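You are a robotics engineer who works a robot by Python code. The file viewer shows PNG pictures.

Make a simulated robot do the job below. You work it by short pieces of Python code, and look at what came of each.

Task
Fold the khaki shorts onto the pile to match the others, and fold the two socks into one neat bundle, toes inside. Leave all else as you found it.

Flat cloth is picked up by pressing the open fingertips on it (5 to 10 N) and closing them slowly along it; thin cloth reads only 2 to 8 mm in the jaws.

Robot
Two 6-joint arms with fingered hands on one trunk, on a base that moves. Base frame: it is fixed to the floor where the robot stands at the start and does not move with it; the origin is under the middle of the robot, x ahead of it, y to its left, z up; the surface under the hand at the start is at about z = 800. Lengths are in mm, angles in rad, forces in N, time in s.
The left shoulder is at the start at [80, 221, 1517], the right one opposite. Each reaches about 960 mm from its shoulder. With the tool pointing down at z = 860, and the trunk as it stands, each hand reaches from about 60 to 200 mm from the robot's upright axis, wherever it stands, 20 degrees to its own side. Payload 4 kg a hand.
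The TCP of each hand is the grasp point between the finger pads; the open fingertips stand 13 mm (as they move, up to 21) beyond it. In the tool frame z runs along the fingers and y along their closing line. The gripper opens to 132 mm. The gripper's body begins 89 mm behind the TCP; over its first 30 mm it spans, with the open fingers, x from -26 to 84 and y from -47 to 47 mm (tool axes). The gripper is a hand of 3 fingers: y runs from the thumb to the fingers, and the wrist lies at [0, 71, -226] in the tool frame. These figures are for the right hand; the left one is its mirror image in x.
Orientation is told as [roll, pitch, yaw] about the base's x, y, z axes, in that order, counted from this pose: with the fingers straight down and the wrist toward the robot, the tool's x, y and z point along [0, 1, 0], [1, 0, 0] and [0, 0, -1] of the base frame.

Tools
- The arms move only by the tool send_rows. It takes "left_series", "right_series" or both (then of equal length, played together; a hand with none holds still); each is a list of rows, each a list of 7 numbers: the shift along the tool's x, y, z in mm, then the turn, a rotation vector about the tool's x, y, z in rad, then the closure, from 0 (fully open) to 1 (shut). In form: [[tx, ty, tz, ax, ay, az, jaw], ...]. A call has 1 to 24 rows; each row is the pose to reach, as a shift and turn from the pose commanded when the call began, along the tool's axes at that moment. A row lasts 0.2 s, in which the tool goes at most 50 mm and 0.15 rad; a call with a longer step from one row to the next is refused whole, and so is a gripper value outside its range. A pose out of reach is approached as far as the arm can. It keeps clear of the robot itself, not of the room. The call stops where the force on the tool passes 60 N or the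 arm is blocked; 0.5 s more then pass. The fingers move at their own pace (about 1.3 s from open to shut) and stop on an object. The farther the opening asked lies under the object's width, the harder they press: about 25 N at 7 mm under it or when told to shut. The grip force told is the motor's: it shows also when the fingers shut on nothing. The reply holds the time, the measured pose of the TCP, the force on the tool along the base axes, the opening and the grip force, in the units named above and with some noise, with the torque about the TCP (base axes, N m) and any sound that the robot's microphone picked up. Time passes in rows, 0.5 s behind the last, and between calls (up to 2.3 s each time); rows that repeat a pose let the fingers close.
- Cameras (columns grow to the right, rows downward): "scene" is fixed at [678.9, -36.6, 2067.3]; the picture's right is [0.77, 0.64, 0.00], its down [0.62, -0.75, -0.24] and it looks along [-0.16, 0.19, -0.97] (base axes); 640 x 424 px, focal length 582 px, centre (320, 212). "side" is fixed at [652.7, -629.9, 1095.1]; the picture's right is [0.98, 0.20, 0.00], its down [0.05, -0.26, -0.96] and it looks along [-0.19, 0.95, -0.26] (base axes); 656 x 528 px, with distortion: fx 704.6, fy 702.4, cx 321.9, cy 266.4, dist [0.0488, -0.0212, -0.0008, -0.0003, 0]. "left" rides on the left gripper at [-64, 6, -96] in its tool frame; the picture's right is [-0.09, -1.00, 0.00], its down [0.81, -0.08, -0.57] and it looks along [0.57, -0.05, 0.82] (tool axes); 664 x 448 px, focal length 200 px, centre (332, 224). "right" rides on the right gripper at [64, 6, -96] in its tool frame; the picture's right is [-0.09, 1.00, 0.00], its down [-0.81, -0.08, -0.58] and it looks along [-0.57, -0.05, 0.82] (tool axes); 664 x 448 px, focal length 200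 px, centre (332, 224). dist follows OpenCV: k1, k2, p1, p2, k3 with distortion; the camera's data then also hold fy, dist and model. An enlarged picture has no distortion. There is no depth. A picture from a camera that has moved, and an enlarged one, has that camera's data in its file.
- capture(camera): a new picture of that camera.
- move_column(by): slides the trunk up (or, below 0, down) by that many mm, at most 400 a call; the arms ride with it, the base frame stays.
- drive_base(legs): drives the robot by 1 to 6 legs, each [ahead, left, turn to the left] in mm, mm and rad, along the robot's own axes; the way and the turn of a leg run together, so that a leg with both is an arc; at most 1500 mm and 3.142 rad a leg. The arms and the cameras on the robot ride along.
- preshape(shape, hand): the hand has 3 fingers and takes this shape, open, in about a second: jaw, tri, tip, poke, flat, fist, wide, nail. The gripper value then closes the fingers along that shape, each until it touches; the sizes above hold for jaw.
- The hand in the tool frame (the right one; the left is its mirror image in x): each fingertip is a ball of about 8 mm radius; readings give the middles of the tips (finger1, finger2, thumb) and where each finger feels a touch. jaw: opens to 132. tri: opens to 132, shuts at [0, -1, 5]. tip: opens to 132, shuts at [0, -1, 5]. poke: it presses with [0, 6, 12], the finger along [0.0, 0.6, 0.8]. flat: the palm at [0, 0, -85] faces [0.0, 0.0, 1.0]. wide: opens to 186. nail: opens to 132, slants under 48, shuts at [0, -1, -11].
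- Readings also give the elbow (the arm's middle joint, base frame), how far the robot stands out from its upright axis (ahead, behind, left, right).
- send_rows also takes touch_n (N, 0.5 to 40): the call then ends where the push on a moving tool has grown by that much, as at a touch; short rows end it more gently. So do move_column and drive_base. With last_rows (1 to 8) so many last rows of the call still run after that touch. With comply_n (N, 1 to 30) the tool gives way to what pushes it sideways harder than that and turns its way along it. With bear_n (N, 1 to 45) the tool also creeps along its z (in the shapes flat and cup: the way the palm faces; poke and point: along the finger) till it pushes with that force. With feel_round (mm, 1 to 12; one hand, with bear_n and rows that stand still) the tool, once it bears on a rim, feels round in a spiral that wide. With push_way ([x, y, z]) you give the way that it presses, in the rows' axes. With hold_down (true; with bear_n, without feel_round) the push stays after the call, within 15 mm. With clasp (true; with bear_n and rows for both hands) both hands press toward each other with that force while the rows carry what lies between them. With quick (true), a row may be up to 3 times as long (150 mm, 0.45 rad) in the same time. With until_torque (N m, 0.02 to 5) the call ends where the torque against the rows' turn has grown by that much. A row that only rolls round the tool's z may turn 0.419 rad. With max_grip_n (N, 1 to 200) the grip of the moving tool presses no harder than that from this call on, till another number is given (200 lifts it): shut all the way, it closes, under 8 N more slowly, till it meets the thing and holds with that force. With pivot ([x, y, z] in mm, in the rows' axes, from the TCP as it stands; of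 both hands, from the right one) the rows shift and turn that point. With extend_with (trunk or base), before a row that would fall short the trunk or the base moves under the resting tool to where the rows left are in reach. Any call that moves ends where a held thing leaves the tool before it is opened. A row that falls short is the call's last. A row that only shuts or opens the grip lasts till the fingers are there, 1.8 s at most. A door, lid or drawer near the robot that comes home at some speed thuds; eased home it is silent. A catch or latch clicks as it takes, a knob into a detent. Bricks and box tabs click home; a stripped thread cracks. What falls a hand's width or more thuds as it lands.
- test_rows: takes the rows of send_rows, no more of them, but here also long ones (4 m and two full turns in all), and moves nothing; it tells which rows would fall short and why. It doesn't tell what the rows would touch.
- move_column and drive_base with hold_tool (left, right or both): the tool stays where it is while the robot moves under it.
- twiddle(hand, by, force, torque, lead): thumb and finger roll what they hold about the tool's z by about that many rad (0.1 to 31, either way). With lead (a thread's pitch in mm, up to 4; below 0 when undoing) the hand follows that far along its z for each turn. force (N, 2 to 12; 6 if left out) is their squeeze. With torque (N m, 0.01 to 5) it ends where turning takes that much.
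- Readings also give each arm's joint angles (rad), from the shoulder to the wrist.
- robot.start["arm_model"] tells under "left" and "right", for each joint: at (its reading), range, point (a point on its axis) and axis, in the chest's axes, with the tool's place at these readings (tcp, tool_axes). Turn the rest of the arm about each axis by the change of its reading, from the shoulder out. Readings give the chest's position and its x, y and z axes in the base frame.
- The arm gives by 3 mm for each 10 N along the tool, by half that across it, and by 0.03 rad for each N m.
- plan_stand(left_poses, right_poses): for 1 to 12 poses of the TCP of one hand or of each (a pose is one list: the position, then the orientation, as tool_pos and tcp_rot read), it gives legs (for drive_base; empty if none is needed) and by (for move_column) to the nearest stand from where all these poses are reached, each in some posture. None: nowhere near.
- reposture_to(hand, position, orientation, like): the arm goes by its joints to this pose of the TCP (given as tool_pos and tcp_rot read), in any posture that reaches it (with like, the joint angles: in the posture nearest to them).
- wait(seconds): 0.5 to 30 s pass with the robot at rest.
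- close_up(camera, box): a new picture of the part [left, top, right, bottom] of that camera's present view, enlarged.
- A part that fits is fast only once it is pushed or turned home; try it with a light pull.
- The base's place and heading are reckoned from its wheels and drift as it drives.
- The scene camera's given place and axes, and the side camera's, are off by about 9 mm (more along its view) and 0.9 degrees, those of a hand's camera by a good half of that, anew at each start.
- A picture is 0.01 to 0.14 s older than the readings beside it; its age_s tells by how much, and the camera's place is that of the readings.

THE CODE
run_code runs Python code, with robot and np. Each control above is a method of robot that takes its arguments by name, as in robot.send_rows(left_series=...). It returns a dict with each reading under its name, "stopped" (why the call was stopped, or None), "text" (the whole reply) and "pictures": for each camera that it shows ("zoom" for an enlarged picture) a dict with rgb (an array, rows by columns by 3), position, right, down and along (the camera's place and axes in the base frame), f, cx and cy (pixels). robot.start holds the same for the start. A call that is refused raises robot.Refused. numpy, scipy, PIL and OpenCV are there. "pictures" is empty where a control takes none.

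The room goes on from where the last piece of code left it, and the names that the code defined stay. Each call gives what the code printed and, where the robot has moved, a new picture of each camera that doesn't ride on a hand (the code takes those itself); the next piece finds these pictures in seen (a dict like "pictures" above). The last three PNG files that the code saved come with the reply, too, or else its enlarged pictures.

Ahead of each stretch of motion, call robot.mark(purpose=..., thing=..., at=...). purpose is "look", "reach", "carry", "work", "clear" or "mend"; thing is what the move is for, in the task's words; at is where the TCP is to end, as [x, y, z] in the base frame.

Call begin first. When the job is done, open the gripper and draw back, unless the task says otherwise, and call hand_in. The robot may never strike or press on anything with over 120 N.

Request:
begin()

```text
The code runs in /workdir/runs/start0.
time_s: 0.0
left_tool_pos: [729.7, 221.6, 985.1]
left_tcp_rot: [0.0, -0.5, -0.002]
left_force: [1.2, -0.4, 1.2]
left_ft_torque: [-0.03, -0.02, 0.0]
left_opening: 132.2
left_finger_force: 0.0
left_shape: jaw
left_fingertips: [[-12.0, 73.5, 5.0], [12.0, 74.2, 4.6], [0.4, -75.0, 3.9]]
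left_joint angles: [0.0, 0.641, 0.0, 0.99, 0.0, -1.824, -0.002]
left_elbow: [335.1, 222.7, 1239.4]
right_tool_pos: [608.8, -8.8, 961.0]
right_tcp_rot: [-0.001, 0.001, -0.001]
right_force: [0.5, 0.3, 0.6]
right_ft_torque: [0.01, 0.04, 0.0]
right_opening: 131.7
right_finger_force: 0.1
right_shape: jaw
right_fingertips: [[12.2, 74.0, 5.0], [-11.5, 74.0, 4.5], [-0.4, -74.9, 4.4]]
right_joint angles: [-0.342, 0.845, 0.0, 0.524, 0.241, -2.025, 0.374]
right_elbow: [369.8, -118.5, 1298.9]
trunk travel left (down, up): [-770.0, 70.0]
robot x, y, heading: [2.4, 2.3, 0.0]
stands out: [807.0, 290.0, 294.0, 311.0]
chest position: [6.0, 1.1, 1517.5]
chest axes: [[1.0, 0.0, -0.0037], [0.0, 1.0, -0.0006], [0.0037, 0.0006, 1.0]]
at 0 s; pictures: scene, side
```

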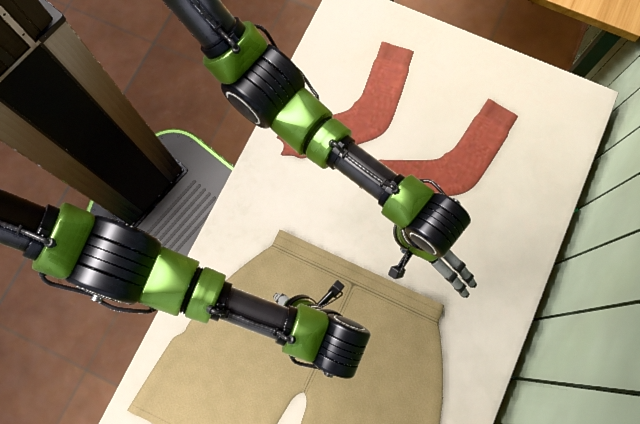

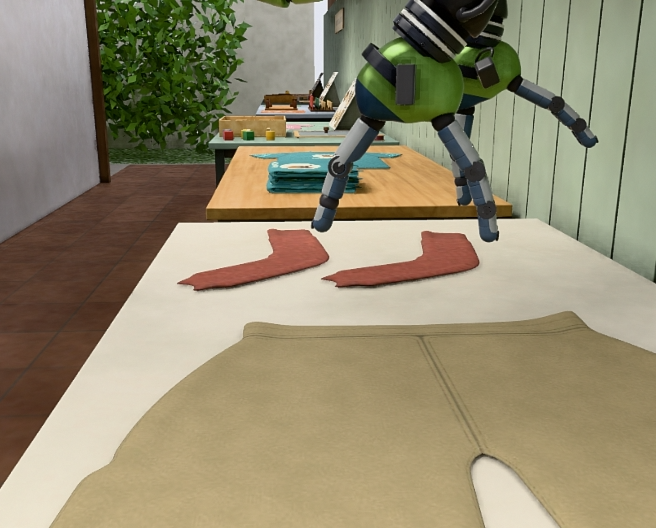

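```python
from PIL import Image
import json
def save(p,name,scale=1):
    im=Image.fromarray(np.asarray(p['rgb']).astype('uint8'))
    if scale!=1: im=im.resize((int(im.width*scale),int(im.height*scale)),Image.LANCZOS)
    im.save(name)
P={}
for c in ['left','right','scene','side']:
    r=robot.capture(camera=c)
    P[c]=r['pictures'][c]
    print(c,{k:v for k,v in P[c].items() if k!='rgb'})
save(P['left'],'l.png',2);save(P['right'],'r.png',2);save(P['scene'],'s.png',2)
print(robot.start.keys())
print(robot.start['arm_model'])
```

```text
left {'position': array([ 687.4,  158.1, 1073.3]), 'right': array([-0.8747, -0.0931, -0.4754]), 'down': array([-0.3412,  0.815 ,  0.4682]), 'along': array([ 0.3439,  0.5719, -0.7447]), 'f': 199.6, 'cx': 332.0, 'cy': 224.0, 'age_s': 0.022}
right {'position': array([ 616.7,   57.1, 1058.5]), 'right': array([ 9.958e-01, -9.120e-02, -5.000e-04]), 'down': array([-0.0743, -0.8152,  0.5745]), 'along': array([-0.0528, -0.5721, -0.8185]), 'f': 199.6, 'cx': 332.0, 'cy': 224.0, 'age_s': 0.018}
scene {'position': array([ 678.9,  -36.6, 2067.3]), 'right': array([0.7681, 0.6403, 0.    ]), 'down': array([ 0.6211, -0.7452, -0.2427]), 'along': array([-0.1554,  0.1864, -0.9701]), 'f': 582.5, 'cx': 320.0, 'cy': 212.0, 'age_s': 0.036}
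side {'position': array([ 652.7, -629.9, 1095.1]), 'right': array([0.98  , 0.1991, 0.    ]), 'down': array([ 0.0523, -0.2576, -0.9648]), 'along': array([-0.1921,  0.9455, -0.2628]), 'f': 704.6, 'cx': 321.9, 'cy': 266.4, 'fy': 702.4, 'dist': array([ 0.0488, -0.0212, -0.0008, -0.0003,  0.    ]), 'model': 'radial', 'age_s': 0.034}
dict_keys(['stopped', 'text', 'time_s', 'left_tool_pos', 'left_tcp_rot', 'left_force', 'left_ft_torque', 'left_opening', 'left_finger_force', 'left_shape', 'left_fingertips', 'left_joint angles', 'left_elbow', 'right_tool_pos', 'right_tcp_rot', 'right_force', 'right_ft_torque', 'right_opening', 'right_finger_force', 'right_shape', 'right_fingertips', 'right_joint angles', 'right_elbow', 'trunk travel left (down, up)', 'robot x, y, heading', 'stands out', 'chest position', 'chest axes', 'pictures', 'arm_model'])
{'left': {'at': [-0.00017, 0.63966, 0.0, 0.98943, -0.00035, -1.82474, -0.00122], 'range': [[-1.8675, 1.8675], [-1.15192, 2.16421], [0.0, 0.0], [0.03491, 2.56563], [-2.86234, 2.86234], [-2.00713, 2.00713], [-3.00197, 3.00197]], 'point': [[74.0, 219.8, 104.2], [74.4, 219.9, 0.6], [141.9, 219.9, -89.5], [329.7, 220.0, -276.7], [441.3, 220.0, -307.8], [673.4, 220.0, -293.4], [660.1, 220.1, -362.1]], 'axis': [[-0.0037, -0.0006, 1.0], [-0.0001, -1.0, -0.0006], [0.0, 0.0, 0.0], [-0.0001, -1.0, -0.0006], [-0.9981, 0.0001, -0.062], [-0.0001, -1.0, -0.001], [0.1907, -0.001, 0.9817]], 'slides': [False, False, False, False, False, False, False], 'tcp': [721.0, 220.1, -525.0], 'tool_axes': [[0.0013, 1.0, 0.0008], [0.8746, -0.0015, 0.4849], [0.4849, 0.0001, -0.8746]]}, 'right': {'at': [-0.34139, 0.84509, 0.0, 0.5236, 0.24086, -2.02388, 0.37333], 'range': [[-1.8675, 1.8675], [-1.15192, 2.16421], [0.0, 0.0], [0.03491, 2.56563], [-2.86234, 2.86234], [-2.00713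, 2.00713], [-3.00197, 3.00197]], 'point': [[74.0, -221.8, 103.9], [74.4, -221.8, 0.3], [154.0, -193.6, -74.1], [363.3, -119.3, -219.1], [457.3, -85.9, -277.8], [672.2, -9.6, -323.7], [627.5, -9.6, -377.6]], 'axis': [[0.0037, 0.0006, -1.0], [0.3348, -0.9423, 0.0007], [0.0, 0.0, 0.0], [0.3348, -0.9423, 0.0007], [0.9239, 0.3281, -0.197], [0.2809, -0.931, -0.2332], [-0.6381, 0.0004, -0.77]], 'slides': [False, False, False, False, False, False, False], 'tcp': [602.9, -9.5, -549.7], 'tool_axes': [[-0.0001, 1.0, 0.0006], [1.0, 0.0001, 0.0061], [0.0061, 0.0006, -1.0]]}}
at 0 s; pictures: l.png, r.png, s.png
```

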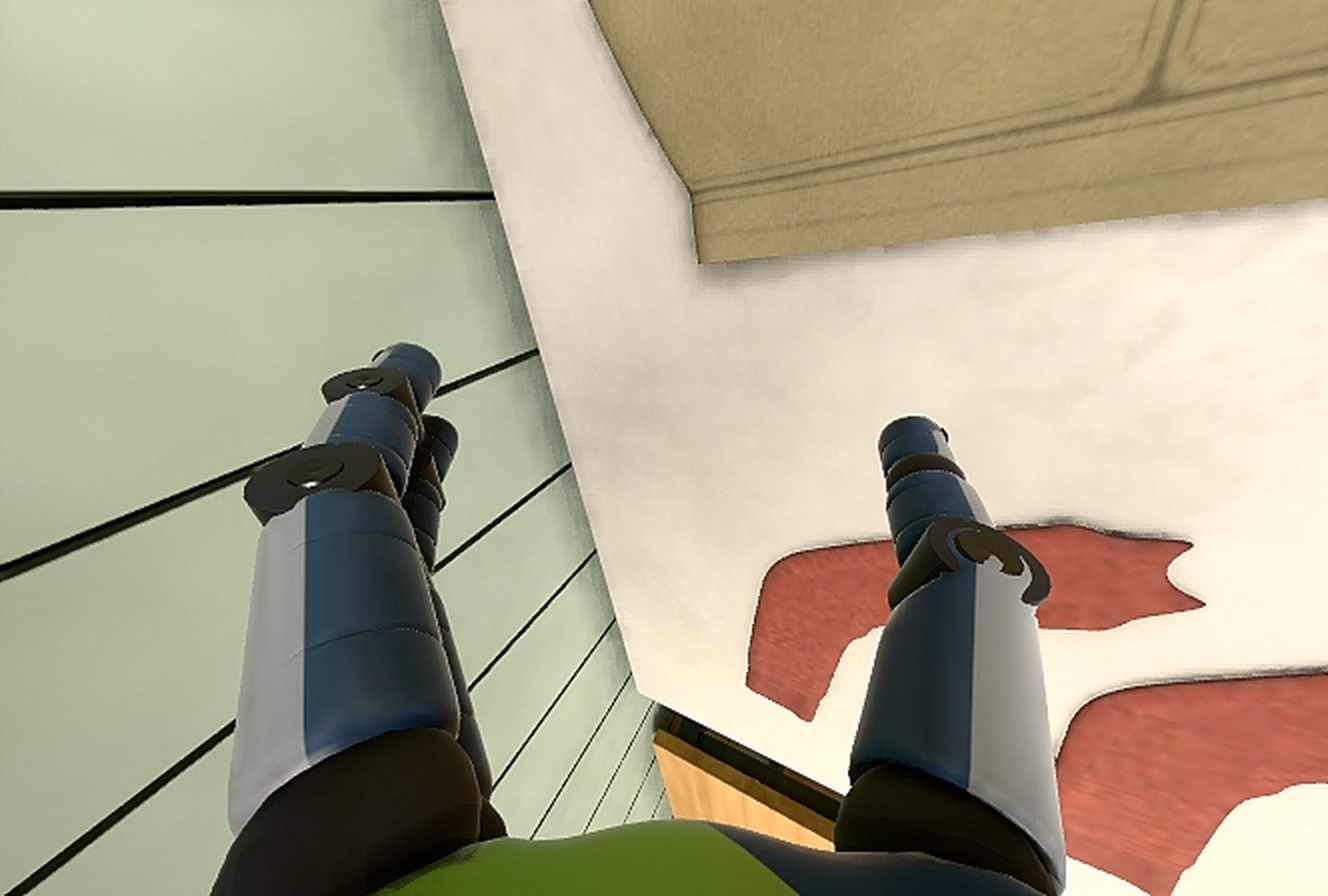

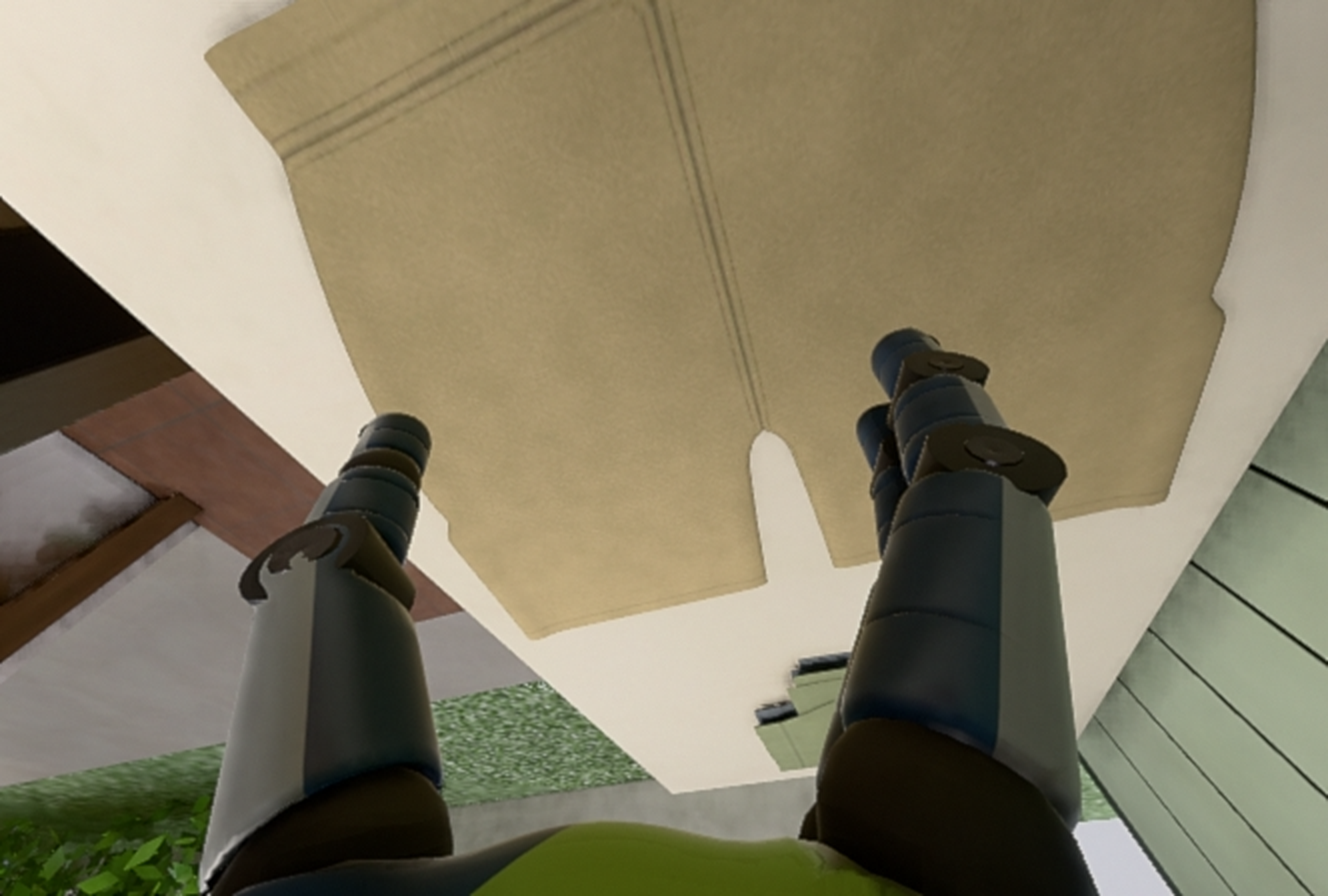

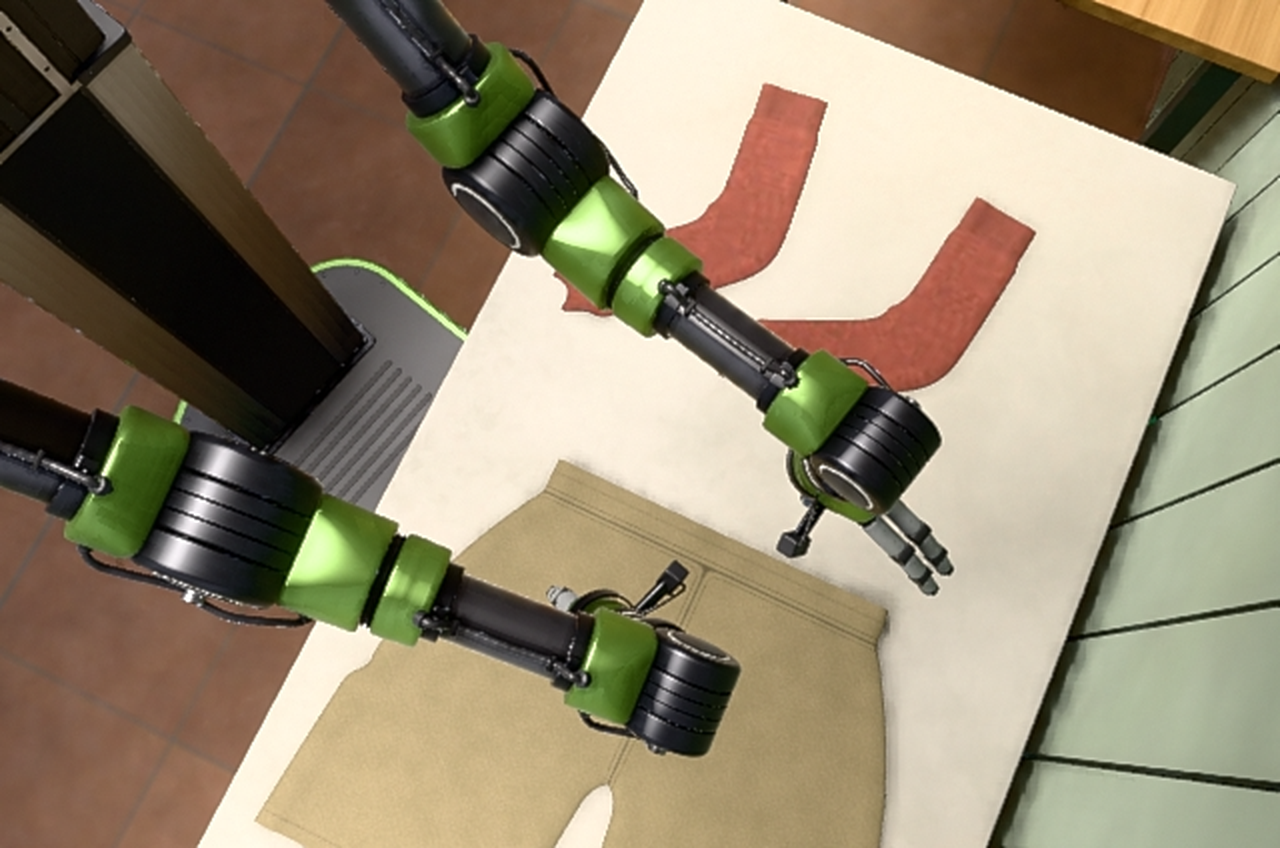

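```python
import cv2
from PIL import ImageDraw
def proj(p,X):
    X=np.asarray(X,float); d=X-p['position']
    z=d@p['along']; x=(d@p['right'])/z; y=(d@p['down'])/z
    if 'dist' in p and p.get('dist') is not None:
        k1,k2,p1,p2,k3=p['dist']; r2=x*x+y*y; rad=1+k1*r2+k2*r2*r2+k3*r2**3
        xd=x*rad+2*p1*x*y+p2*(r2+2*x*x); yd=y*rad+p1*(r2+2*y*y)+2*p2*x*y
        x,y=xd,yd
    return np.stack([p['cx']+p['f']*x,p['cy']+p.get('fy',p['f'])*y],-1),z
def ray(p,u,v):
    x=(u-p['cx'])/p['f']; y=(v-p['cy'])/p.get('fy',p['f'])
    if 'dist' in p and p.get('dist') is not None:
        K=np.array([[p['f'],0,p['cx']],[0,p['fy'],p['cy']],[0,0,1]])
        x,y=cv2.undistortPoints(np.array([[[u,v]]],float),K,np.array(p['dist'])).ravel()
    d=p['along']+x*p['right']+y*p['down']; return d/np.linalg.norm(d)
def onz(p,u,v,z=800):
    d=ray(p,u,v); t=(z-p['position'][2])/d[2]; return p['position']+t*d
def ortho(p,xr=(200,1100),yr=(-1000,700),z=800,s=1.0,grid=100,name=None):
    # image: up=+x, left=+y
    xs=np.arange(xr[1],xr[0],-1/s); ys=np.arange(yr[1],yr[0],-1/s)
    Xg,Yg=np.meshgrid(xs,ys,indexing='ij')
    W=np.stack([Xg,Yg,np.full_like(Xg,z)],-1)
    uv,dep=proj(p,W)
    uv[dep<=1]=-10
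    im=cv2.remap(np.asarray(p['rgb']).astype('uint8'),uv[...,0].astype('float32'),uv[...,1].astype('float32'),cv2.INTER_CUBIC)
    I=Image.fromarray(im)
    if grid:
        D=ImageDraw.Draw(I,'RGBA')
        for x in range(int(np.ceil(xr[0]/grid)*grid),xr[1]+1,grid):
            r=(xr[1]-x)*s; D.line([(0,r),(I.width,r)],fill=(0,0,255,70)); D.text((2,r+1),str(x),fill=(0,0,255,255))
        for y in range(int(np.ceil(yr[0]/grid)*grid),yr[1]+1,grid):
            c=(yr[1]-y)*s; D.line([(c,0),(c,I.height)],fill=(0,0,255,70)); D.text((c+2,2),str(y),fill=(0,0,255,255))
    if name: I.save(name)
    return I
ortho(P['scene'],name='o1.png',s=0.9)
ortho(P['right'],name='o2.png',s=0.9,yr=(-1200,500))
r=robot.close_up(camera='right',box=[340,290,480,410])
save(r['pictures']['zoom'],'z.png')
```

```text
at 0 s; pictures: o1.png, o2.png, z.png
```

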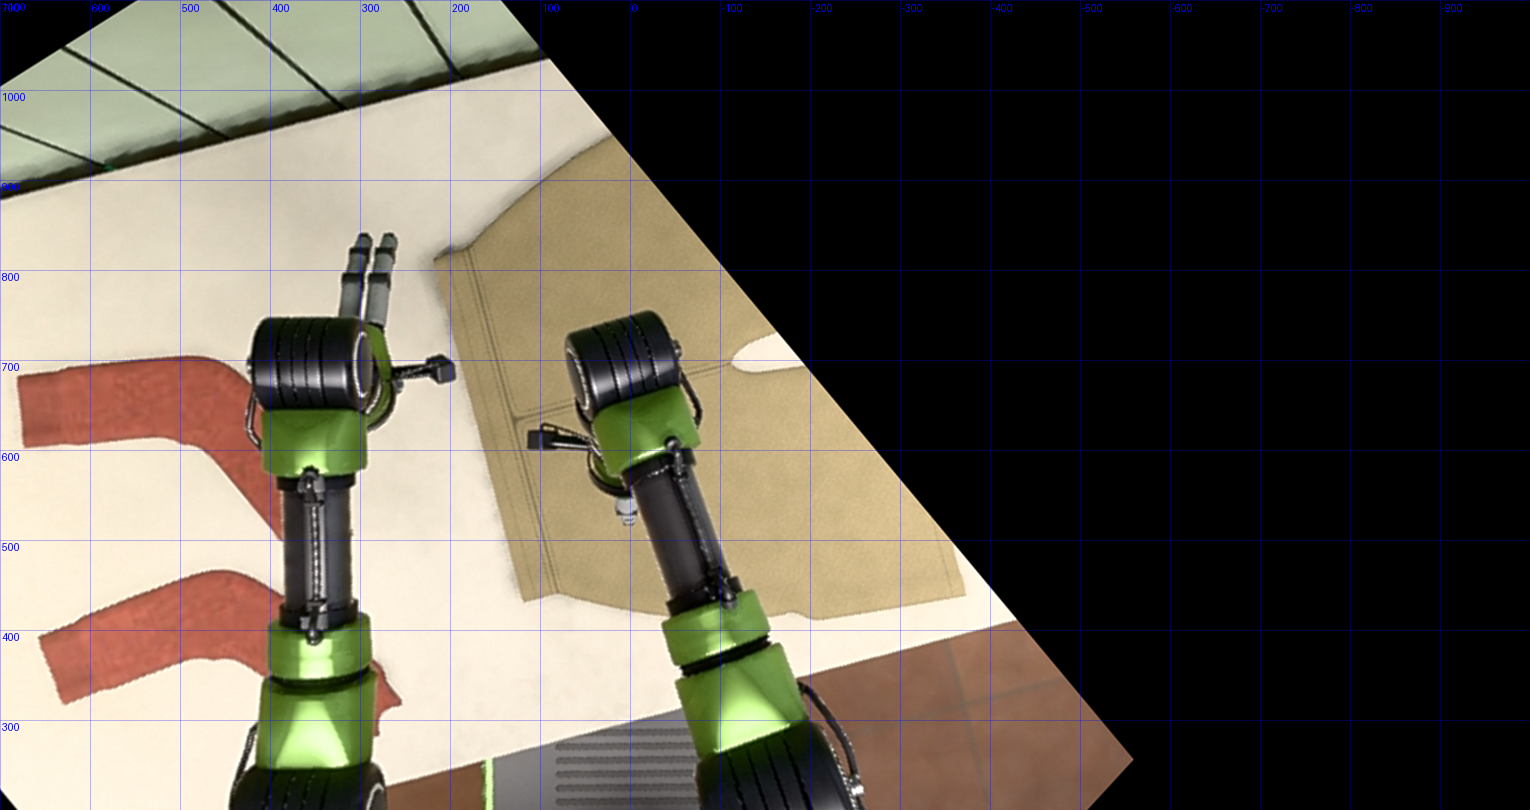

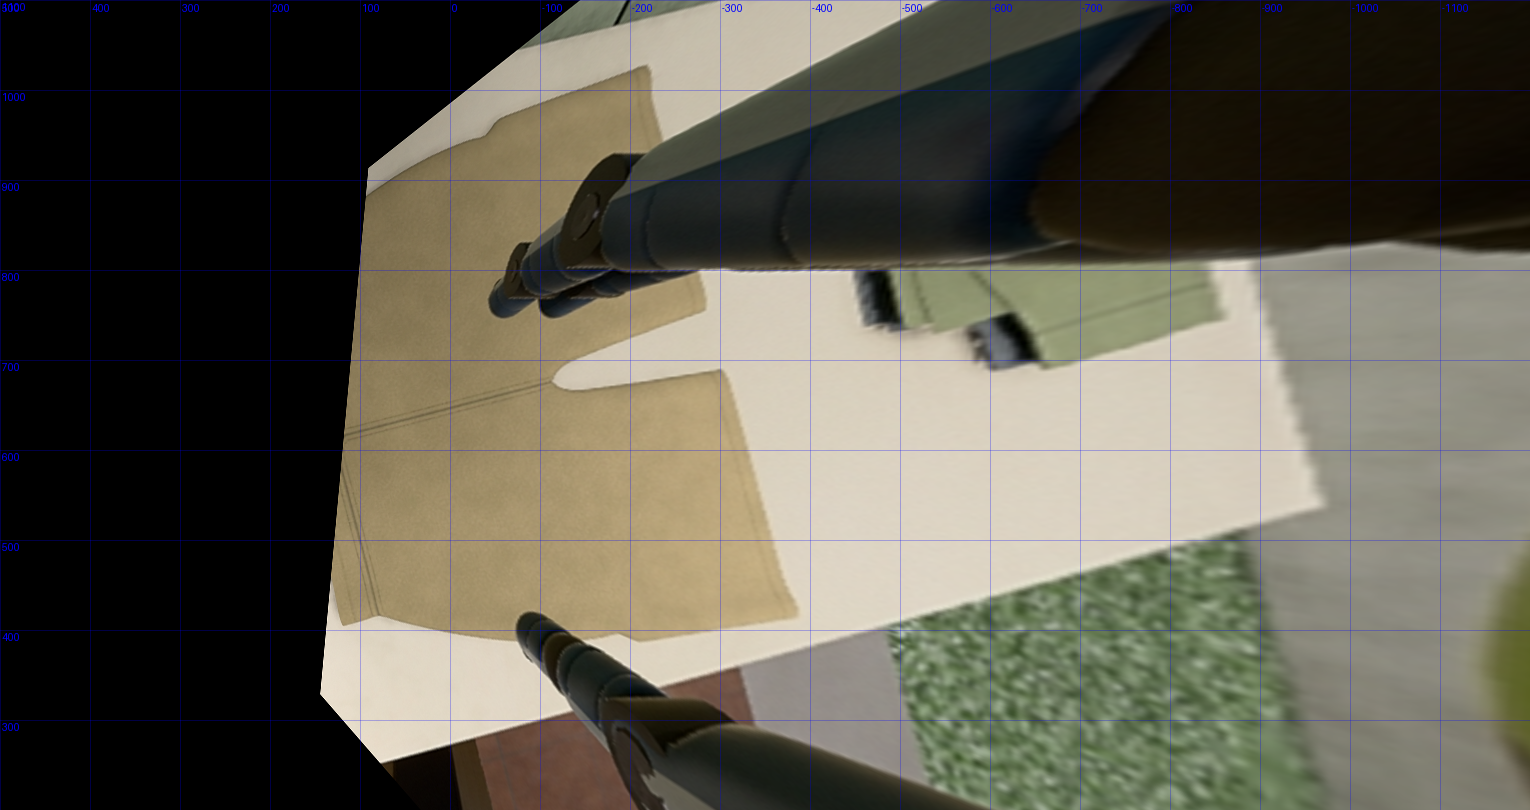

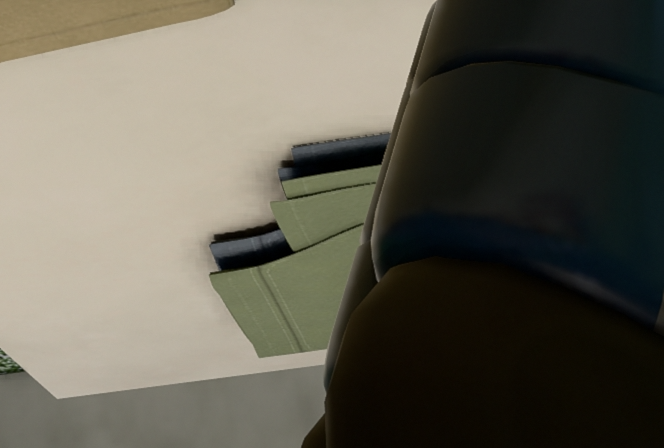

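```python
from scipy.spatial.transform import Rotation as Rot, Slerp
from scipy.optimize import least_squares
AM=robot.start['arm_model']
R0=np.array([[0,1,0],[1,0,0],[0,0,-1.]]).T
def rpy2R(r): return Rot.from_euler('xyz',r).as_matrix()@R0
def R2rpy(R): return Rot.from_matrix(R@R0.T).as_euler('xyz')
def fk(h,q,full=False):
    m=AM[h]; R=np.eye(3); t=np.zeros(3); pts=[]
    for i in range(7):
        a=np.array(m['axis'][i]); p=np.array(m['point'][i])
        pts.append(R@p+t)
        if np.linalg.norm(a)<.5: continue
        Ri=Rot.from_rotvec(a/np.linalg.norm(a)*(q[i]-m['at'][i])).as_matrix()
        t=t+R@(p-Ri@p); R=R@Ri
    out=(R@np.array(m['tcp'])+t, R@np.array(m['tool_axes']).T)
    return out+(np.array(pts),) if full else out
IDX=[0,1,3,4,5,6]
def ik(h,p,R,q0):
    m=AM[h]; lo=np.array(m['range'])[IDX,0]; hi=np.array(m['range'])[IDX,1]
    def f(x):
        q=np.zeros(7); q[IDX]=x; pp,RR=fk(h,q)
        return np.r_[pp-p,200*Rot.from_matrix(RR@R.T).as_rotvec()]
    x0=np.clip(np.array(q0)[IDX],lo+1e-3,hi-1e-3)
    s=least_squares(f,x0,bounds=(lo,hi),xtol=1e-5,ftol=1e-5,max_nfev=40)
    q=np.zeros(7); q[IDX]=s.x
    return q,np.linalg.norm(s.fun),min((s.x-lo).min(),(hi-s.x).min())
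S=robot.start
for h in ['left','right']:
    print(np.round(rpy2R(S[h+'_tcp_rot']),3))
    p,R,pts=fk(h,S[h+'_joint angles'],True); C=np.array(S['chest axes']).T
    print(C@p+S['chest position'],S[h+'_tool_pos'],np.round(C@R,3))
    print(np.round((pts-p)@R,1))
# reach map, chest height options, right hand
import time
t=time.time()
for cz in [1517,1400,1300,1200]:
  for pitch,yaw in [(0,0),(-.3,0),(0,1.57),(0,-1.57),(0,.8)]:
    s=''
    for x in range(250,1001,50):
        R=Rot.from_euler('z',yaw).as_matrix()@rpy2R([0,pitch,0])
        q0=[0,.5,0,1,0,-1.5,0]
        best=None
        for q0 in ([0,.5,0,1,0,-1.5,0],[0,.5,0,1,-.6*np.sign(yaw),-1.2,yaw],[0,.5,0,1,.6*np.sign(yaw),-1.2,-yaw]):
            q,e,mg=ik('right',np.array([x,-221,813-cz]),R,q0)
            if e<2: break
        s+=(' %4d'%x if e<2 else '    .')
    print(cz,pitch,yaw,s)
print(time.time()-t)
```

```text
[[ 0.002  0.878  0.479]
 [ 1.    -0.002 -0.001]
 [-0.     0.479 -0.878]]
[726.07772813 220.84185691 990.82232528] [729.7, 221.6, 985.1] [[ 0.002  0.875  0.484]
 [ 1.    -0.002 -0.001]
 [-0.     0.484 -0.875]]
[[-1.300e+00 -2.599e+02 -8.642e+02]
 [-1.200e+00 -3.100e+02 -7.736e+02]
 [-1.100e+00 -2.948e+02 -6.620e+02]
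 [-7.000e-01 -2.217e+02 -4.071e+02]
 [-5.000e-01 -1.392e+02 -3.257e+02]
 [ 0.000e+00  7.070e+01 -2.256e+02]
 [ 1.000e-01  2.570e+01 -1.720e+02]]
[[ 0.001  1.    -0.001]
 [ 1.    -0.001 -0.001]
 [-0.001 -0.001 -1.   ]]
[606.56919214  -8.49996333 965.70492342] [608.8, -8.8, 961.0] [[-0.     1.     0.002]
 [ 1.     0.    -0.001]
 [-0.001  0.002 -1.   ]]
[[-212.2 -525.2 -656.3]
 [-212.3 -525.4 -552.7]
 [-184.  -446.2 -477.9]
 [-109.7 -237.7 -331.7]
 [ -76.3 -144.  -272.6]
 [   0.    70.7 -225.6]
 [   0.    25.6 -172. ]]
1517 0 0     .    .    .    .  450  500    .    .    .    .    .    .    .    .    .    .
1517 -0.3 0   250  300  350  400  450  500  550  600    .    .    .    .    .    .    .    .
1517 0 1.57   250  300  350  400  450  500  550  600    .    .    .    .    .    .    .    .
1517 0 -1.57   250  300  350  400  450  500  550  600    .    .    .    .    .    .    .    .
1517 0 0.8   250  300  350  400  450  500  550    .    .    .    .    .    .    .    .    .
1400 0 0     .    .    .    .    .    .    .    .    .    .    .    .    .    .    .    .
1400 -0.3 0     .    .    .    .    .    .    .    .  650  700    .    .    .    .    .    .
1400 0 1.57   250  300  350  400  450  500  550  600  650    .    .    .    .    .    .    .
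1400 0 -1.57   250  300  350  400  450  500  550  600  650    .    .    .    .    .    .    .
1400 0 0.8     .    .    .    .    .    .    .  600  650    .    .    .    .    .    .    .
1300 0 0     .    .    .    .    .    .    .    .    .    .    .    .    .    .    .    .
1300 -0.3 0     .    .    .    .    .    .    .    .    .    .  750    .    .    .    .    .
1300 0 1.57     .    .    .    .    .  500  550  600  650  700    .    .    .    .    .    .
1300 0 -1.57     .    .    .    .    .  500  550  600  650  700    .    .    .    .    .    .
1300 0 0.8     .    .    .    .    .    .    .    .    .    .    .    .    .    .    .    .
1200 0 0     .    .    .    .    .    .    .    .    .    .    .    .    .    .    .    .
1200 -0.3 0     .    .    .    .    .    .    .    .    .    .    .    .    .    .    .    .
1200 0 1.57     .    .    .    .    .    .    .    .  650  700  750    .    .    .    .    .
1200 0 -1.57     .    .    .    .    .    .    .    .  650  700  750    .    .    .    .    .
1200 0 0.8     .    .    .    .    .    .    .    .    .    .    .    .    .    .    .    .
21.2131245136261
at 0 s; pictures: none, as the robot has not moved
```

```python
def rv(a,t):
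    a=np.asarray(a,float); a=a/np.linalg.norm(a); K=np.array([[0,-a[2],a[1]],[a[2],0,-a[0]],[-a[1],a[0],0]])
    return np.eye(3)+np.sin(t)*K+(1-np.cos(t))*K@K
def Rz(t): return rv([0,0,1],t)
def Ry(t): return rv([0,1,0],t)
def Rx(t): return rv([1,0,0],t)
Z={}
for h in ['left','right']:
    m=AM[h]; R=np.eye(3); t=np.zeros(3); ax=[];pt=[]
    for i in range(7):
        a=np.array(m['axis'][i]); p=np.array(m['point'][i]); ax.append(R@a); pt.append(R@p+t)
        if np.linalg.norm(a)<.5: continue
        Ri=rv(a,-m['at'][i]); t=t+R@(p-Ri@p); R=R@Ri
    Z[h]=dict(ax=np.array(ax),pt=np.array(pt),tcp=R@m['tcp']+t,R=R@np.array(m['tool_axes']).T)
    print(h,np.round(Z[h]['ax'],3),np.round(Z[h]['pt'],1),np.round(Z[h]['tcp'],1),np.round(Z[h]['R'],3),sep='\n')
```

```text
left
[[-0.004 -0.001  1.   ]
 [ 0.    -1.    -0.001]
 [ 0.     0.     0.   ]
 [ 0.    -1.    -0.001]
 [-0.004 -0.001  1.   ]
 [ 0.    -1.    -0.001]
 [-0.004 -0.001  1.   ]]
[[ 7.400e+01  2.198e+02  1.042e+02]
 [ 7.440e+01  2.199e+02  6.000e-01]
 [ 7.480e+01  2.199e+02 -1.120e+02]
 [ 1.137e+02  2.201e+02 -3.743e+02]
 [ 7.620e+01  2.201e+02 -4.839e+02]
 [ 7.700e+01  2.203e+02 -7.164e+02]
 [ 7.730e+01  2.204e+02 -7.864e+02]]
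[ 168.7  220.4 -934.3]
[[-0.     0.764  0.646]
 [ 1.    -0.     0.001]
 [ 0.001  0.646 -0.764]]
right
[[ 0.004  0.001 -1.   ]
 [ 0.    -1.    -0.001]
 [ 0.     0.     0.   ]
 [ 0.    -1.    -0.001]
 [ 0.004  0.001 -1.   ]
 [-0.    -1.    -0.001]
 [ 0.004  0.001 -1.   ]]
[[ 7.400e+01 -2.218e+02  1.039e+02]
 [ 7.440e+01 -2.218e+02  3.000e-01]
 [ 7.480e+01 -2.218e+02 -1.122e+02]
 [ 1.137e+02 -2.216e+02 -3.746e+02]
 [ 7.620e+01 -2.215e+02 -4.841e+02]
 [ 7.700e+01 -2.214e+02 -7.167e+02]
 [ 7.730e+01 -2.213e+02 -7.868e+02]]
[ 168.7 -221.2 -934.6]
[[-0.     0.764  0.646]
 [ 1.    -0.     0.001]
 [ 0.001  0.646 -0.764]]
at 0 s; pictures: none, as the robot has not moved
```

```python
RT0=np.array([[0,np.cos(.698),np.sin(.698)],[1,0,0],[0,np.sin(.698),-np.cos(.698)]])
L1=np.hypot(38,375);L2=np.hypot(38,342);a1=np.arctan2(38,375);a2=np.arctan2(38,342)
RNG=np.array(AM['left']['range'])
def aik(h,p,R):
    """p,R in chest frame. returns list of (q,margin,reach)"""
    sg=1 if h=='left' else -1
    W=p+R@np.array([0,70.7,-225.6]); d=W-np.array([74.4,sg*220.8,0.4])
    D=np.linalg.norm(d); out=[]
    if D>L1+L2: return out
    yaw=np.arctan2(d[1],d[0]); r=np.hypot(d[0],d[1])
    if abs(yaw)>1.8675: yaw=yaw-np.sign(yaw)*np.pi; r=-r
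    b=np.arccos(np.clip((D*D-L1*L1-L2*L2)/(2*L1*L2),-1,1))
    th=np.arctan2(r,-d[2]); al=np.arctan2(L2*np.sin(b),L1+L2*np.cos(b))
    q2=th-al-a1; q4=b+a1+a2
    Rf=Rz(yaw)@Ry(-(q2+q4)); M=Rf.T@R@RT0.T  # = Rz(A)Ry(-q6)Rz(B)
    be=np.arccos(np.clip(M[2,2],-1,1))
    for s in (1,-1):
        A=np.arctan2(s*M[1,2],s*M[0,2]); B=np.arctan2(s*M[2,1],-s*M[2,0])
        q=np.array([sg*yaw,q2,0,q4,sg*A,-s*be,sg*B])
        mg=min((q-RNG[:,0])[IDX].min(),(RNG[:,1]-q)[IDX].min())
        out.append((q,mg,D))
    return out
for h in ['left','right']:
    p,R=fk(h,S[h+'_joint angles']); print(aik(h,p,R),S[h+'_joint angles'])
for cz in [1587,1517,1450,1380,1300,1200]:
  print('chest',cz)
  for yaw in [0,45,90,120,150,170]:
    s=''
    for x in range(150,951,50):
        R=Rz(np.radians(yaw))@R0
        o=aik('right',np.array([x,-221,813-cz]),R)
        s+=(' %4d'%x if o and max(k[1] for k in o)>0.02 else '    .')
    print('%4d'%yaw,s)
```

```text
[(array([-1.21368180e-03,  6.44606749e-01,  0.00000000e+00,  9.90648680e-01,
       -4.55614726e-04, -1.82437895e+00, -7.46667108e-04]), np.float64(0.1827510485579691), np.float64(667.135578056451)), (array([-1.21368180e-03,  6.44606749e-01,  0.00000000e+00,  9.90648680e-01,
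        3.14113704e+00,  1.82437895e+00,  3.14084599e+00]), np.float64(-0.2787970388642296), np.float64(667.135578056451))] [0.0, 0.641, 0.0, 0.99, 0.0, -1.824, -0.002]
[(array([-0.34016225,  0.84630233,  0.        ,  0.52836932,  0.23940798,
       -2.02706274,  0.37263024]), np.float64(-0.019932736791369088), np.float64(712.0216442971582)), (array([-0.34016225,  0.84630233,  0.        ,  0.52836932, -2.90218467,
        2.02706274, -2.76896241]), np.float64(-0.039844671640008045), np.float64(712.0216442971582))] [-0.342, 0.845, 0.0, 0.524, 0.241, -2.025, 0.374]
chest 1587
   0   150  200  250  300  350  400  450    .    .    .    .    .    .    .    .    .    .
  45   150  200  250  300  350  400  450    .    .    .    .    .    .    .    .    .    .
  90   150  200  250  300  350  400  450  500    .    .    .    .    .    .    .    .    .
 120   150  200  250  300  350  400  450  500  550    .    .    .    .    .    .    .    .
 150   150  200  250  300  350  400  450  500  550  600    .    .    .    .    .    .    .
 170   150  200  250  300  350  400  450  500  550  600    .    .    .    .    .    .    .
chest 1517
   0   150    .    .    .    .    .    .  500    .    .    .    .    .    .    .    .    .
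  45   150  200  250  300  350  400  450  500  550    .    .    .    .    .    .    .    .
  90   150  200  250  300  350  400  450  500  550  600    .    .    .    .    .    .    .
 120   150  200  250  300  350  400  450  500  550  600    .    .    .    .    .    .    .
 150   150  200  250  300  350  400  450  500  550  600  650    .    .    .    .    .    .
 170   150  200  250  300  350  400  450  500  550  600  650    .    .    .    .    .    .
chest 1450
   0     .    .    .    .    .    .    .    .    .    .    .    .    .    .    .    .    .
  45     .    .    .    .    .    .    .    .  550  600    .    .    .    .    .    .    .
  90   150  200  250  300  350  400  450  500  550  600  650    .    .    .    .    .    .
 120   150  200  250  300  350  400  450  500  550  600  650    .    .    .    .    .    .
 150   150  200  250  300  350  400  450  500  550  600  650  700    .    .    .    .    .
 170   150  200  250  300  350  400  450  500  550  600  650  700    .    .    .    .    .
chest 1380
   0     .    .    .    .    .    .    .    .    .    .    .    .    .    .    .    .    .
  45     .    .    .    .    .    .    .    .    .    .  650    .    .    .    .    .    .
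  90     .  200  250  300  350  400  450  500  550  600  650  700    .    .    .    .    .
 120   150  200  250  300  350  400  450  500  550  600  650  700    .    .    .    .    .
 150   150  200  250  300  350  400  450  500  550  600  650  700  750    .    .    .    .
 170   150  200  250  300  350  400  450  500  550  600  650  700  750    .    .    .    .
chest 1300
   0     .    .    .    .    .    .    .    .    .    .    .    .    .    .    .    .    .
  45     .    .    .    .    .    .    .    .    .    .    .    .    .    .    .    .    .
  90     .    .    .    .    .    .    .  500  550  600  650  700    .    .    .    .    .
 120     .    .  250  300  350  400  450  500  550  600  650  700  750    .    .    .    .
 150     .    .  250  300  350  400  450  500  550  600  650  700  750  800    .    .    .
 170     .    .    .  300  350  400  450  500  550  600  650  700  750  800    .    .    .
chest 1200
   0     .    .    .    .    .    .    .    .    .    .    .    .    .    .    .    .    .
  45     .    .    .    .    .    .    .    .    .    .    .    .    .    .    .    .    .
  90     .    .    .    .    .    .    .    .    .    .    .  700  750    .    .    .    .
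 120     .    .    .    .    .  400  450  500  550  600  650  700  750  800    .    .    .
 150     .    .    .    .    .  400  450  500  550  600  650  700  750  800    .    .    .
 170     .    .    .    .    .    .    .    .    .    .  650  700  750  800    .    .    .
at 0 s; pictures: none, as the robot has not moved
```

```python
for z in [200,250,300,350,400]:
    print(z,np.round(onz(P['scene'],186,170,z)),np.round(onz(P['scene'],137,225,z)))
r=robot.close_up(camera='scene',box=[0,0,300,280]); save(r['pictures']['zoom'],'z.png',1.5)
A=np.radians(15.3)
def toT(p): p=np.asarray(p,float); return np.array([p[0]*np.cos(A)+p[1]*np.sin(A),-p[0]*np.sin(A)+p[1]*np.cos(A),p[2]])
def toB(p): p=np.asarray(p,float); return np.array([p[0]*np.cos(A)-p[1]*np.sin(A),p[0]*np.sin(A)+p[1]*np.cos(A),p[2]])
pr=P['right']
for n,(u,v) in dict(W1=(205,54),W1b=(283,160),crotch=(765,430),H1=(537,639),H1i=(766,582),H2i=(834,567),H2=(1167,501),N2=(1224,317),N1=(447,520),edgeA=(0,199),edgeB=(673,793),back=(1328,340),back2=(1077,738)).items():
    print(n,np.round(toT(onz(pr,u/2,v/2))))
pl=P['left']
for n,(u,v) in dict(W2=(699,264),W2b=(692,195),seam=(1158,95),back=(440,0),back2=(638,692)).items():
    print(n,np.round(toT(onz(pl,u/2,v/2))))
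ps=P['scene']
for n,(u,v) in dict(W1=(559,460),W2=(888,609),crotch=(607,785),H1=(255,822),e1=(645,0),e2=(197,847),b1=(1236,185),b2=(985,847)).items():
    print(n,np.round(toT(onz(ps,u/2,v/2))))
ps=P['side']
for n,(u,v) in dict(W1=(245,323),W2=(573,311),crotch=(484,454),c1=(178,223),c2=(536,218)).items():
    print(n,np.round(toT(onz(ps,u,v))))
```

```text
200 [-60. 145. 200.] [-54. -97. 200.]
250 [-40. 141. 250.] [-34. -95. 250.]
300 [-20. 136. 300.] [-15. -93. 300.]
350 [ -1. 131. 350.] [  5. -92. 350.]
400 [ 19. 126. 400.] [ 25. -90. 400.]
W1 [424.   8. 800.]
W1b [424. -34. 800.]
crotch [ 625. -289.  800.]
H1 [ 307. -485.  800.]
H1i [ 586. -473.  800.]
H2i [ 654. -473.  800.]
H2 [ 937. -484.  800.]
N2 [ 919. -307.  800.]
N1 [ 334. -283.  800.]
edgeA [262.   7. 800.]
edgeB [  266. -1078.   800.]
back [ 990. -350.  800.]
back2 [  969. -1046.   800.]
W2 [830. -10. 800.]
W2b [830. -50. 800.]
seam [628. -51. 800.]
back [1004. -193.  800.]
back2 [1005.  602.  800.]
W1 [449.  -1. 800.]
W2 [842.  -2. 800.]
crotch [ 643. -293.  800.]
H1 [ 328. -477.  800.]
e1 [296. 567. 800.]
e2 [ 285. -523.  800.]
b1 [1034.  631.  800.]
b2 [1022. -187.  800.]
W1 [423.  43. 800.]
W2 [843.  61. 800.]
crotch [ 627. -281.  800.]
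c1 [263. 660. 800.]
c2 [1014.  661.  800.]
at 0 s; pictures: z.png
```

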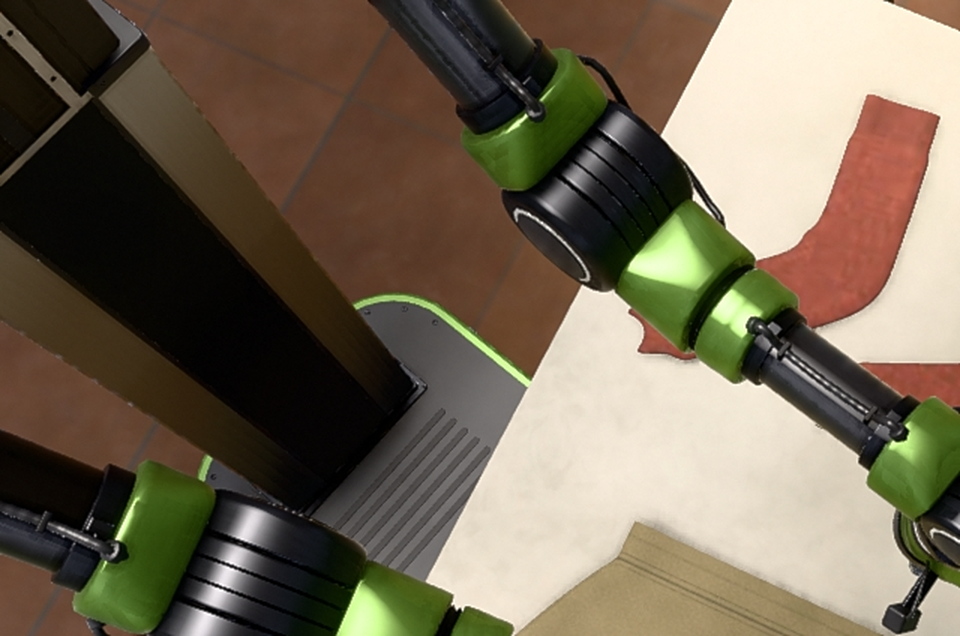

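```python
RA=Rz(A)
last=dict(S)
def upd(r):
    for k,v in r.items():
        if k!='pictures': last[k]=v
    return r
def base_T():
    x,y,th=last['robot x, y, heading']; p=toT([x,y,0]); return p[0],p[1],th-A
def leg_to(u,v,th=0):
    x,y,h=last['robot x, y, heading']; t=toB([u,v,0]); d=Rz(-h)@np.array([t[0]-x,t[1]-y,0]); a=A+th-h
    V=np.eye(2) if abs(a)<1e-6 else np.array([[np.sin(a),-(1-np.cos(a))],[1-np.cos(a),np.sin(a)]])/a
    w=np.linalg.solve(V,d[:2]); return [float(w[0]),float(w[1]),float(a)]
def poseT(h): return toT(last[h+'_tool_pos']),RA.T@rpy2R(last[h+'_tcp_rot'])
def status():
    print('t',last['time_s'],'stopped',last['stopped'],'base',np.round(base_T(),3),'chest z',last['chest position'][2])
    for h in ['left','right']:
        p,R=poseT(h); print(h,np.round(p,1),'rpy',np.round(np.degrees(R2rpy(R)),1),'F',last[h+'_force'],'open',last[h+'_opening'],'grip',last[h+'_finger_force'],'q',last[h+'_joint angles'])
def camT(p):
    q=dict(p); q['position']=toT(p['position'])
    for k in ['right','down','along']: q[k]=RA.T@np.asarray(p[k])
    return q
def cap(c): return camT(robot.capture(camera=c)['pictures'][c])
def zoom(c,box): return camT(robot.close_up(camera=c,box=[int(b) for b in box])['pictures']['zoom'])
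pz0=zoom('right',[340,290,480,410])
leg=leg_to(60,-245); print(leg)
robot.mark(purpose='reach',thing='khaki shorts',at=[float(x) for x in toB([667,-256,961])])
r=upd(robot.drive_base(legs=[leg])); print(r['text']); status()
pr1=cap('right'); save(pr1,'r.png',2)
```

```text
[89.66205746587471, -237.49721001585254, 0.26703537555513246]
time_s: 2.4
left_tool_pos: [763.4, 182.7, 986.4]
left_tcp_rot: [0.001, -0.496, 0.263]
left_force: [0.3, 0.2, 0.1]
left_ft_torque: [0.03, -0.03, -0.01]
left_opening: 132.2
left_finger_force: 0.1
left_shape: jaw
left_fingertips: [[-12.0, 73.5, 5.0], [12.0, 74.2, 4.6], [0.4, -75.0, 3.9]]
left_joint angles: [0.0, 0.641, 0.0, 0.988, 0.0, -1.826, -0.002]
left_elbow: [381.8, 80.1, 1238.8]
right_tool_pos: [709.1, -69.6, 961.4]
right_tcp_rot: [0.0, 0.004, 0.265]
right_force: [-0.3, 1.0, 0.1]
right_ft_torque: [0.02, -0.02, -0.01]
right_opening: 131.7
right_finger_force: 0.0
right_shape: jaw
right_fingertips: [[12.2, 74.0, 5.0], [-11.5, 74.0, 4.5], [-0.4, -74.9, 4.4]]
right_joint angles: [-0.34, 0.846, 0.0, 0.52, 0.241, -2.023, 0.374]
right_elbow: [503.8, -238.2, 1295.9]
trunk travel left (down, up): [-770.0, 70.0]
robot x, y, heading: [116.2, -220.3, 0.26]
stands out: [808.0, 290.0, 292.0, 313.0]
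chest position: [123.7, -219.4, 1516.7]
chest axes: [[0.9648, 0.2629, -0.0045], [-0.2629, 0.9648, 0.0006], [0.0045, 0.0006, 1.0]]
t 2.4 stopped None base [ 5.39500e+01 -2.43154e+02 -7.00000e-03] chest z 1516.7
left [784.6 -25.2 986.4] rpy [  0.1 -28.4  -0.2] F [0.3, 0.2, 0.1] open 132.2 grip 0.1 q [0.0, 0.641, 0.0, 0.988, 0.0, -1.826, -0.002]
right [ 665.6 -254.2  961.4] rpy [ 0.   0.2 -0.1] F [-0.3, 1.0, 0.1] open 131.7 grip 0.0 q [-0.34, 0.846, 0.0, 0.52, 0.241, -2.023, 0.374]
at 2 s; pictures: scene, side, r.png
```

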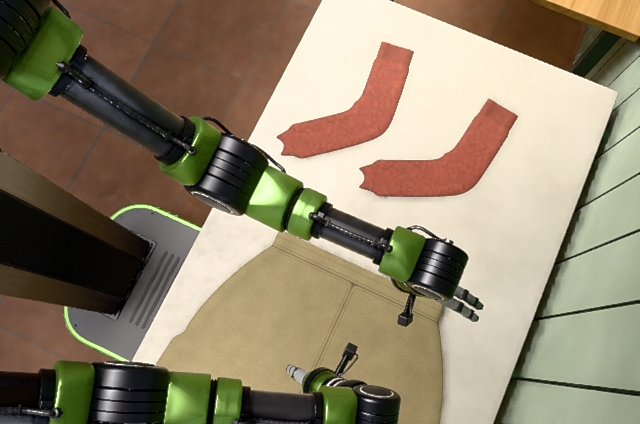

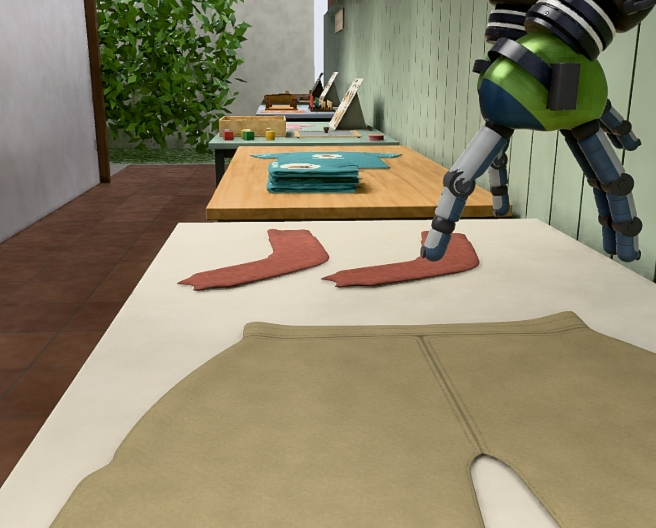

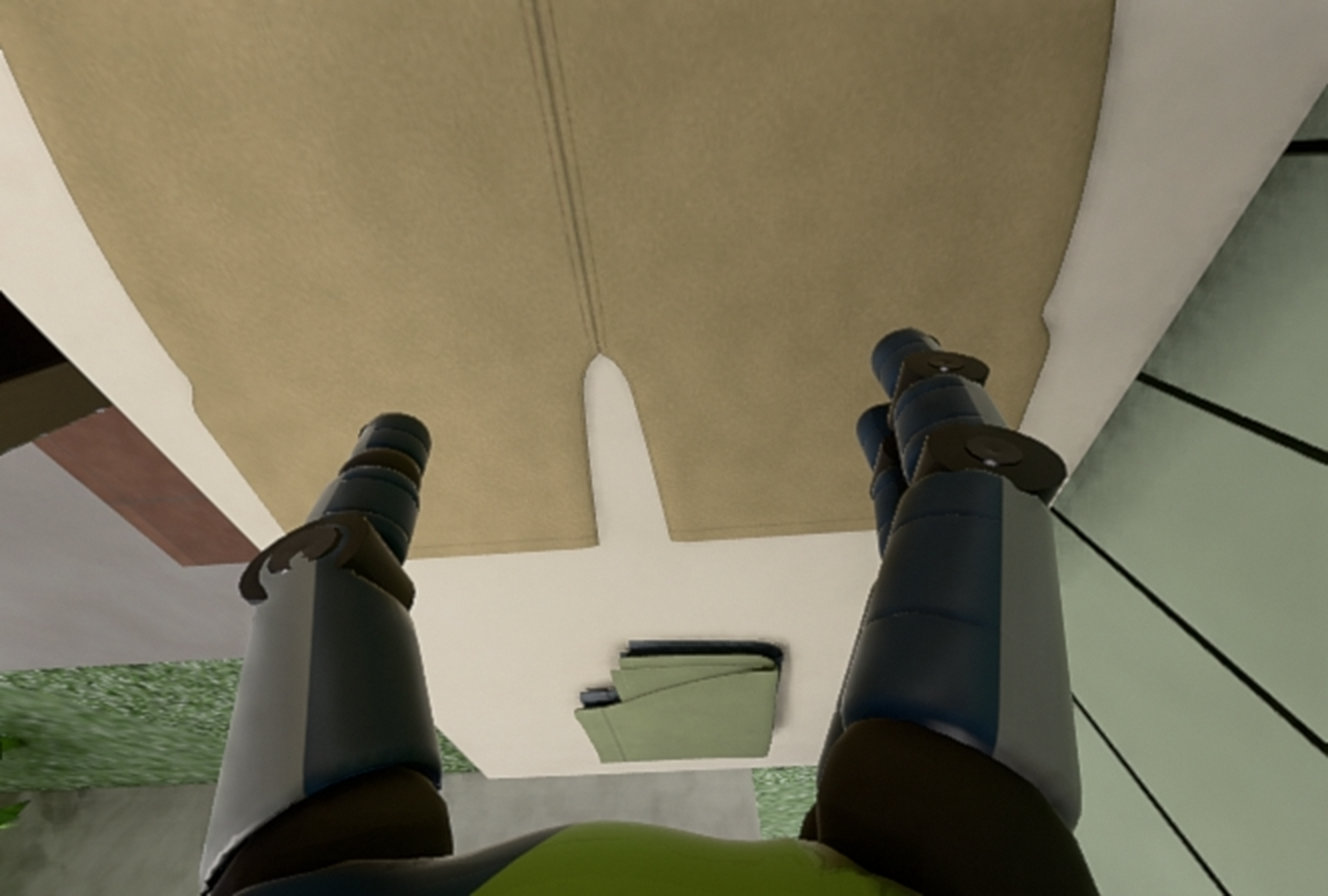

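```python
pz1=zoom('right',[275,305,405,393]); save(pz1,'z.png',2)
sc1=camT(seen['scene']); sd1=camT(seen['side'])
ortho(sc1,xr=(230,1060),yr=(-550,720),s=1.1,name='o1.png')
ortho(pz1,xr=(450,950),yr=(-1000,-500),z=840,s=1.6,grid=50,name='o2.png')
```

```text
at 2 s; pictures: z.png, o1.png, o2.png
```

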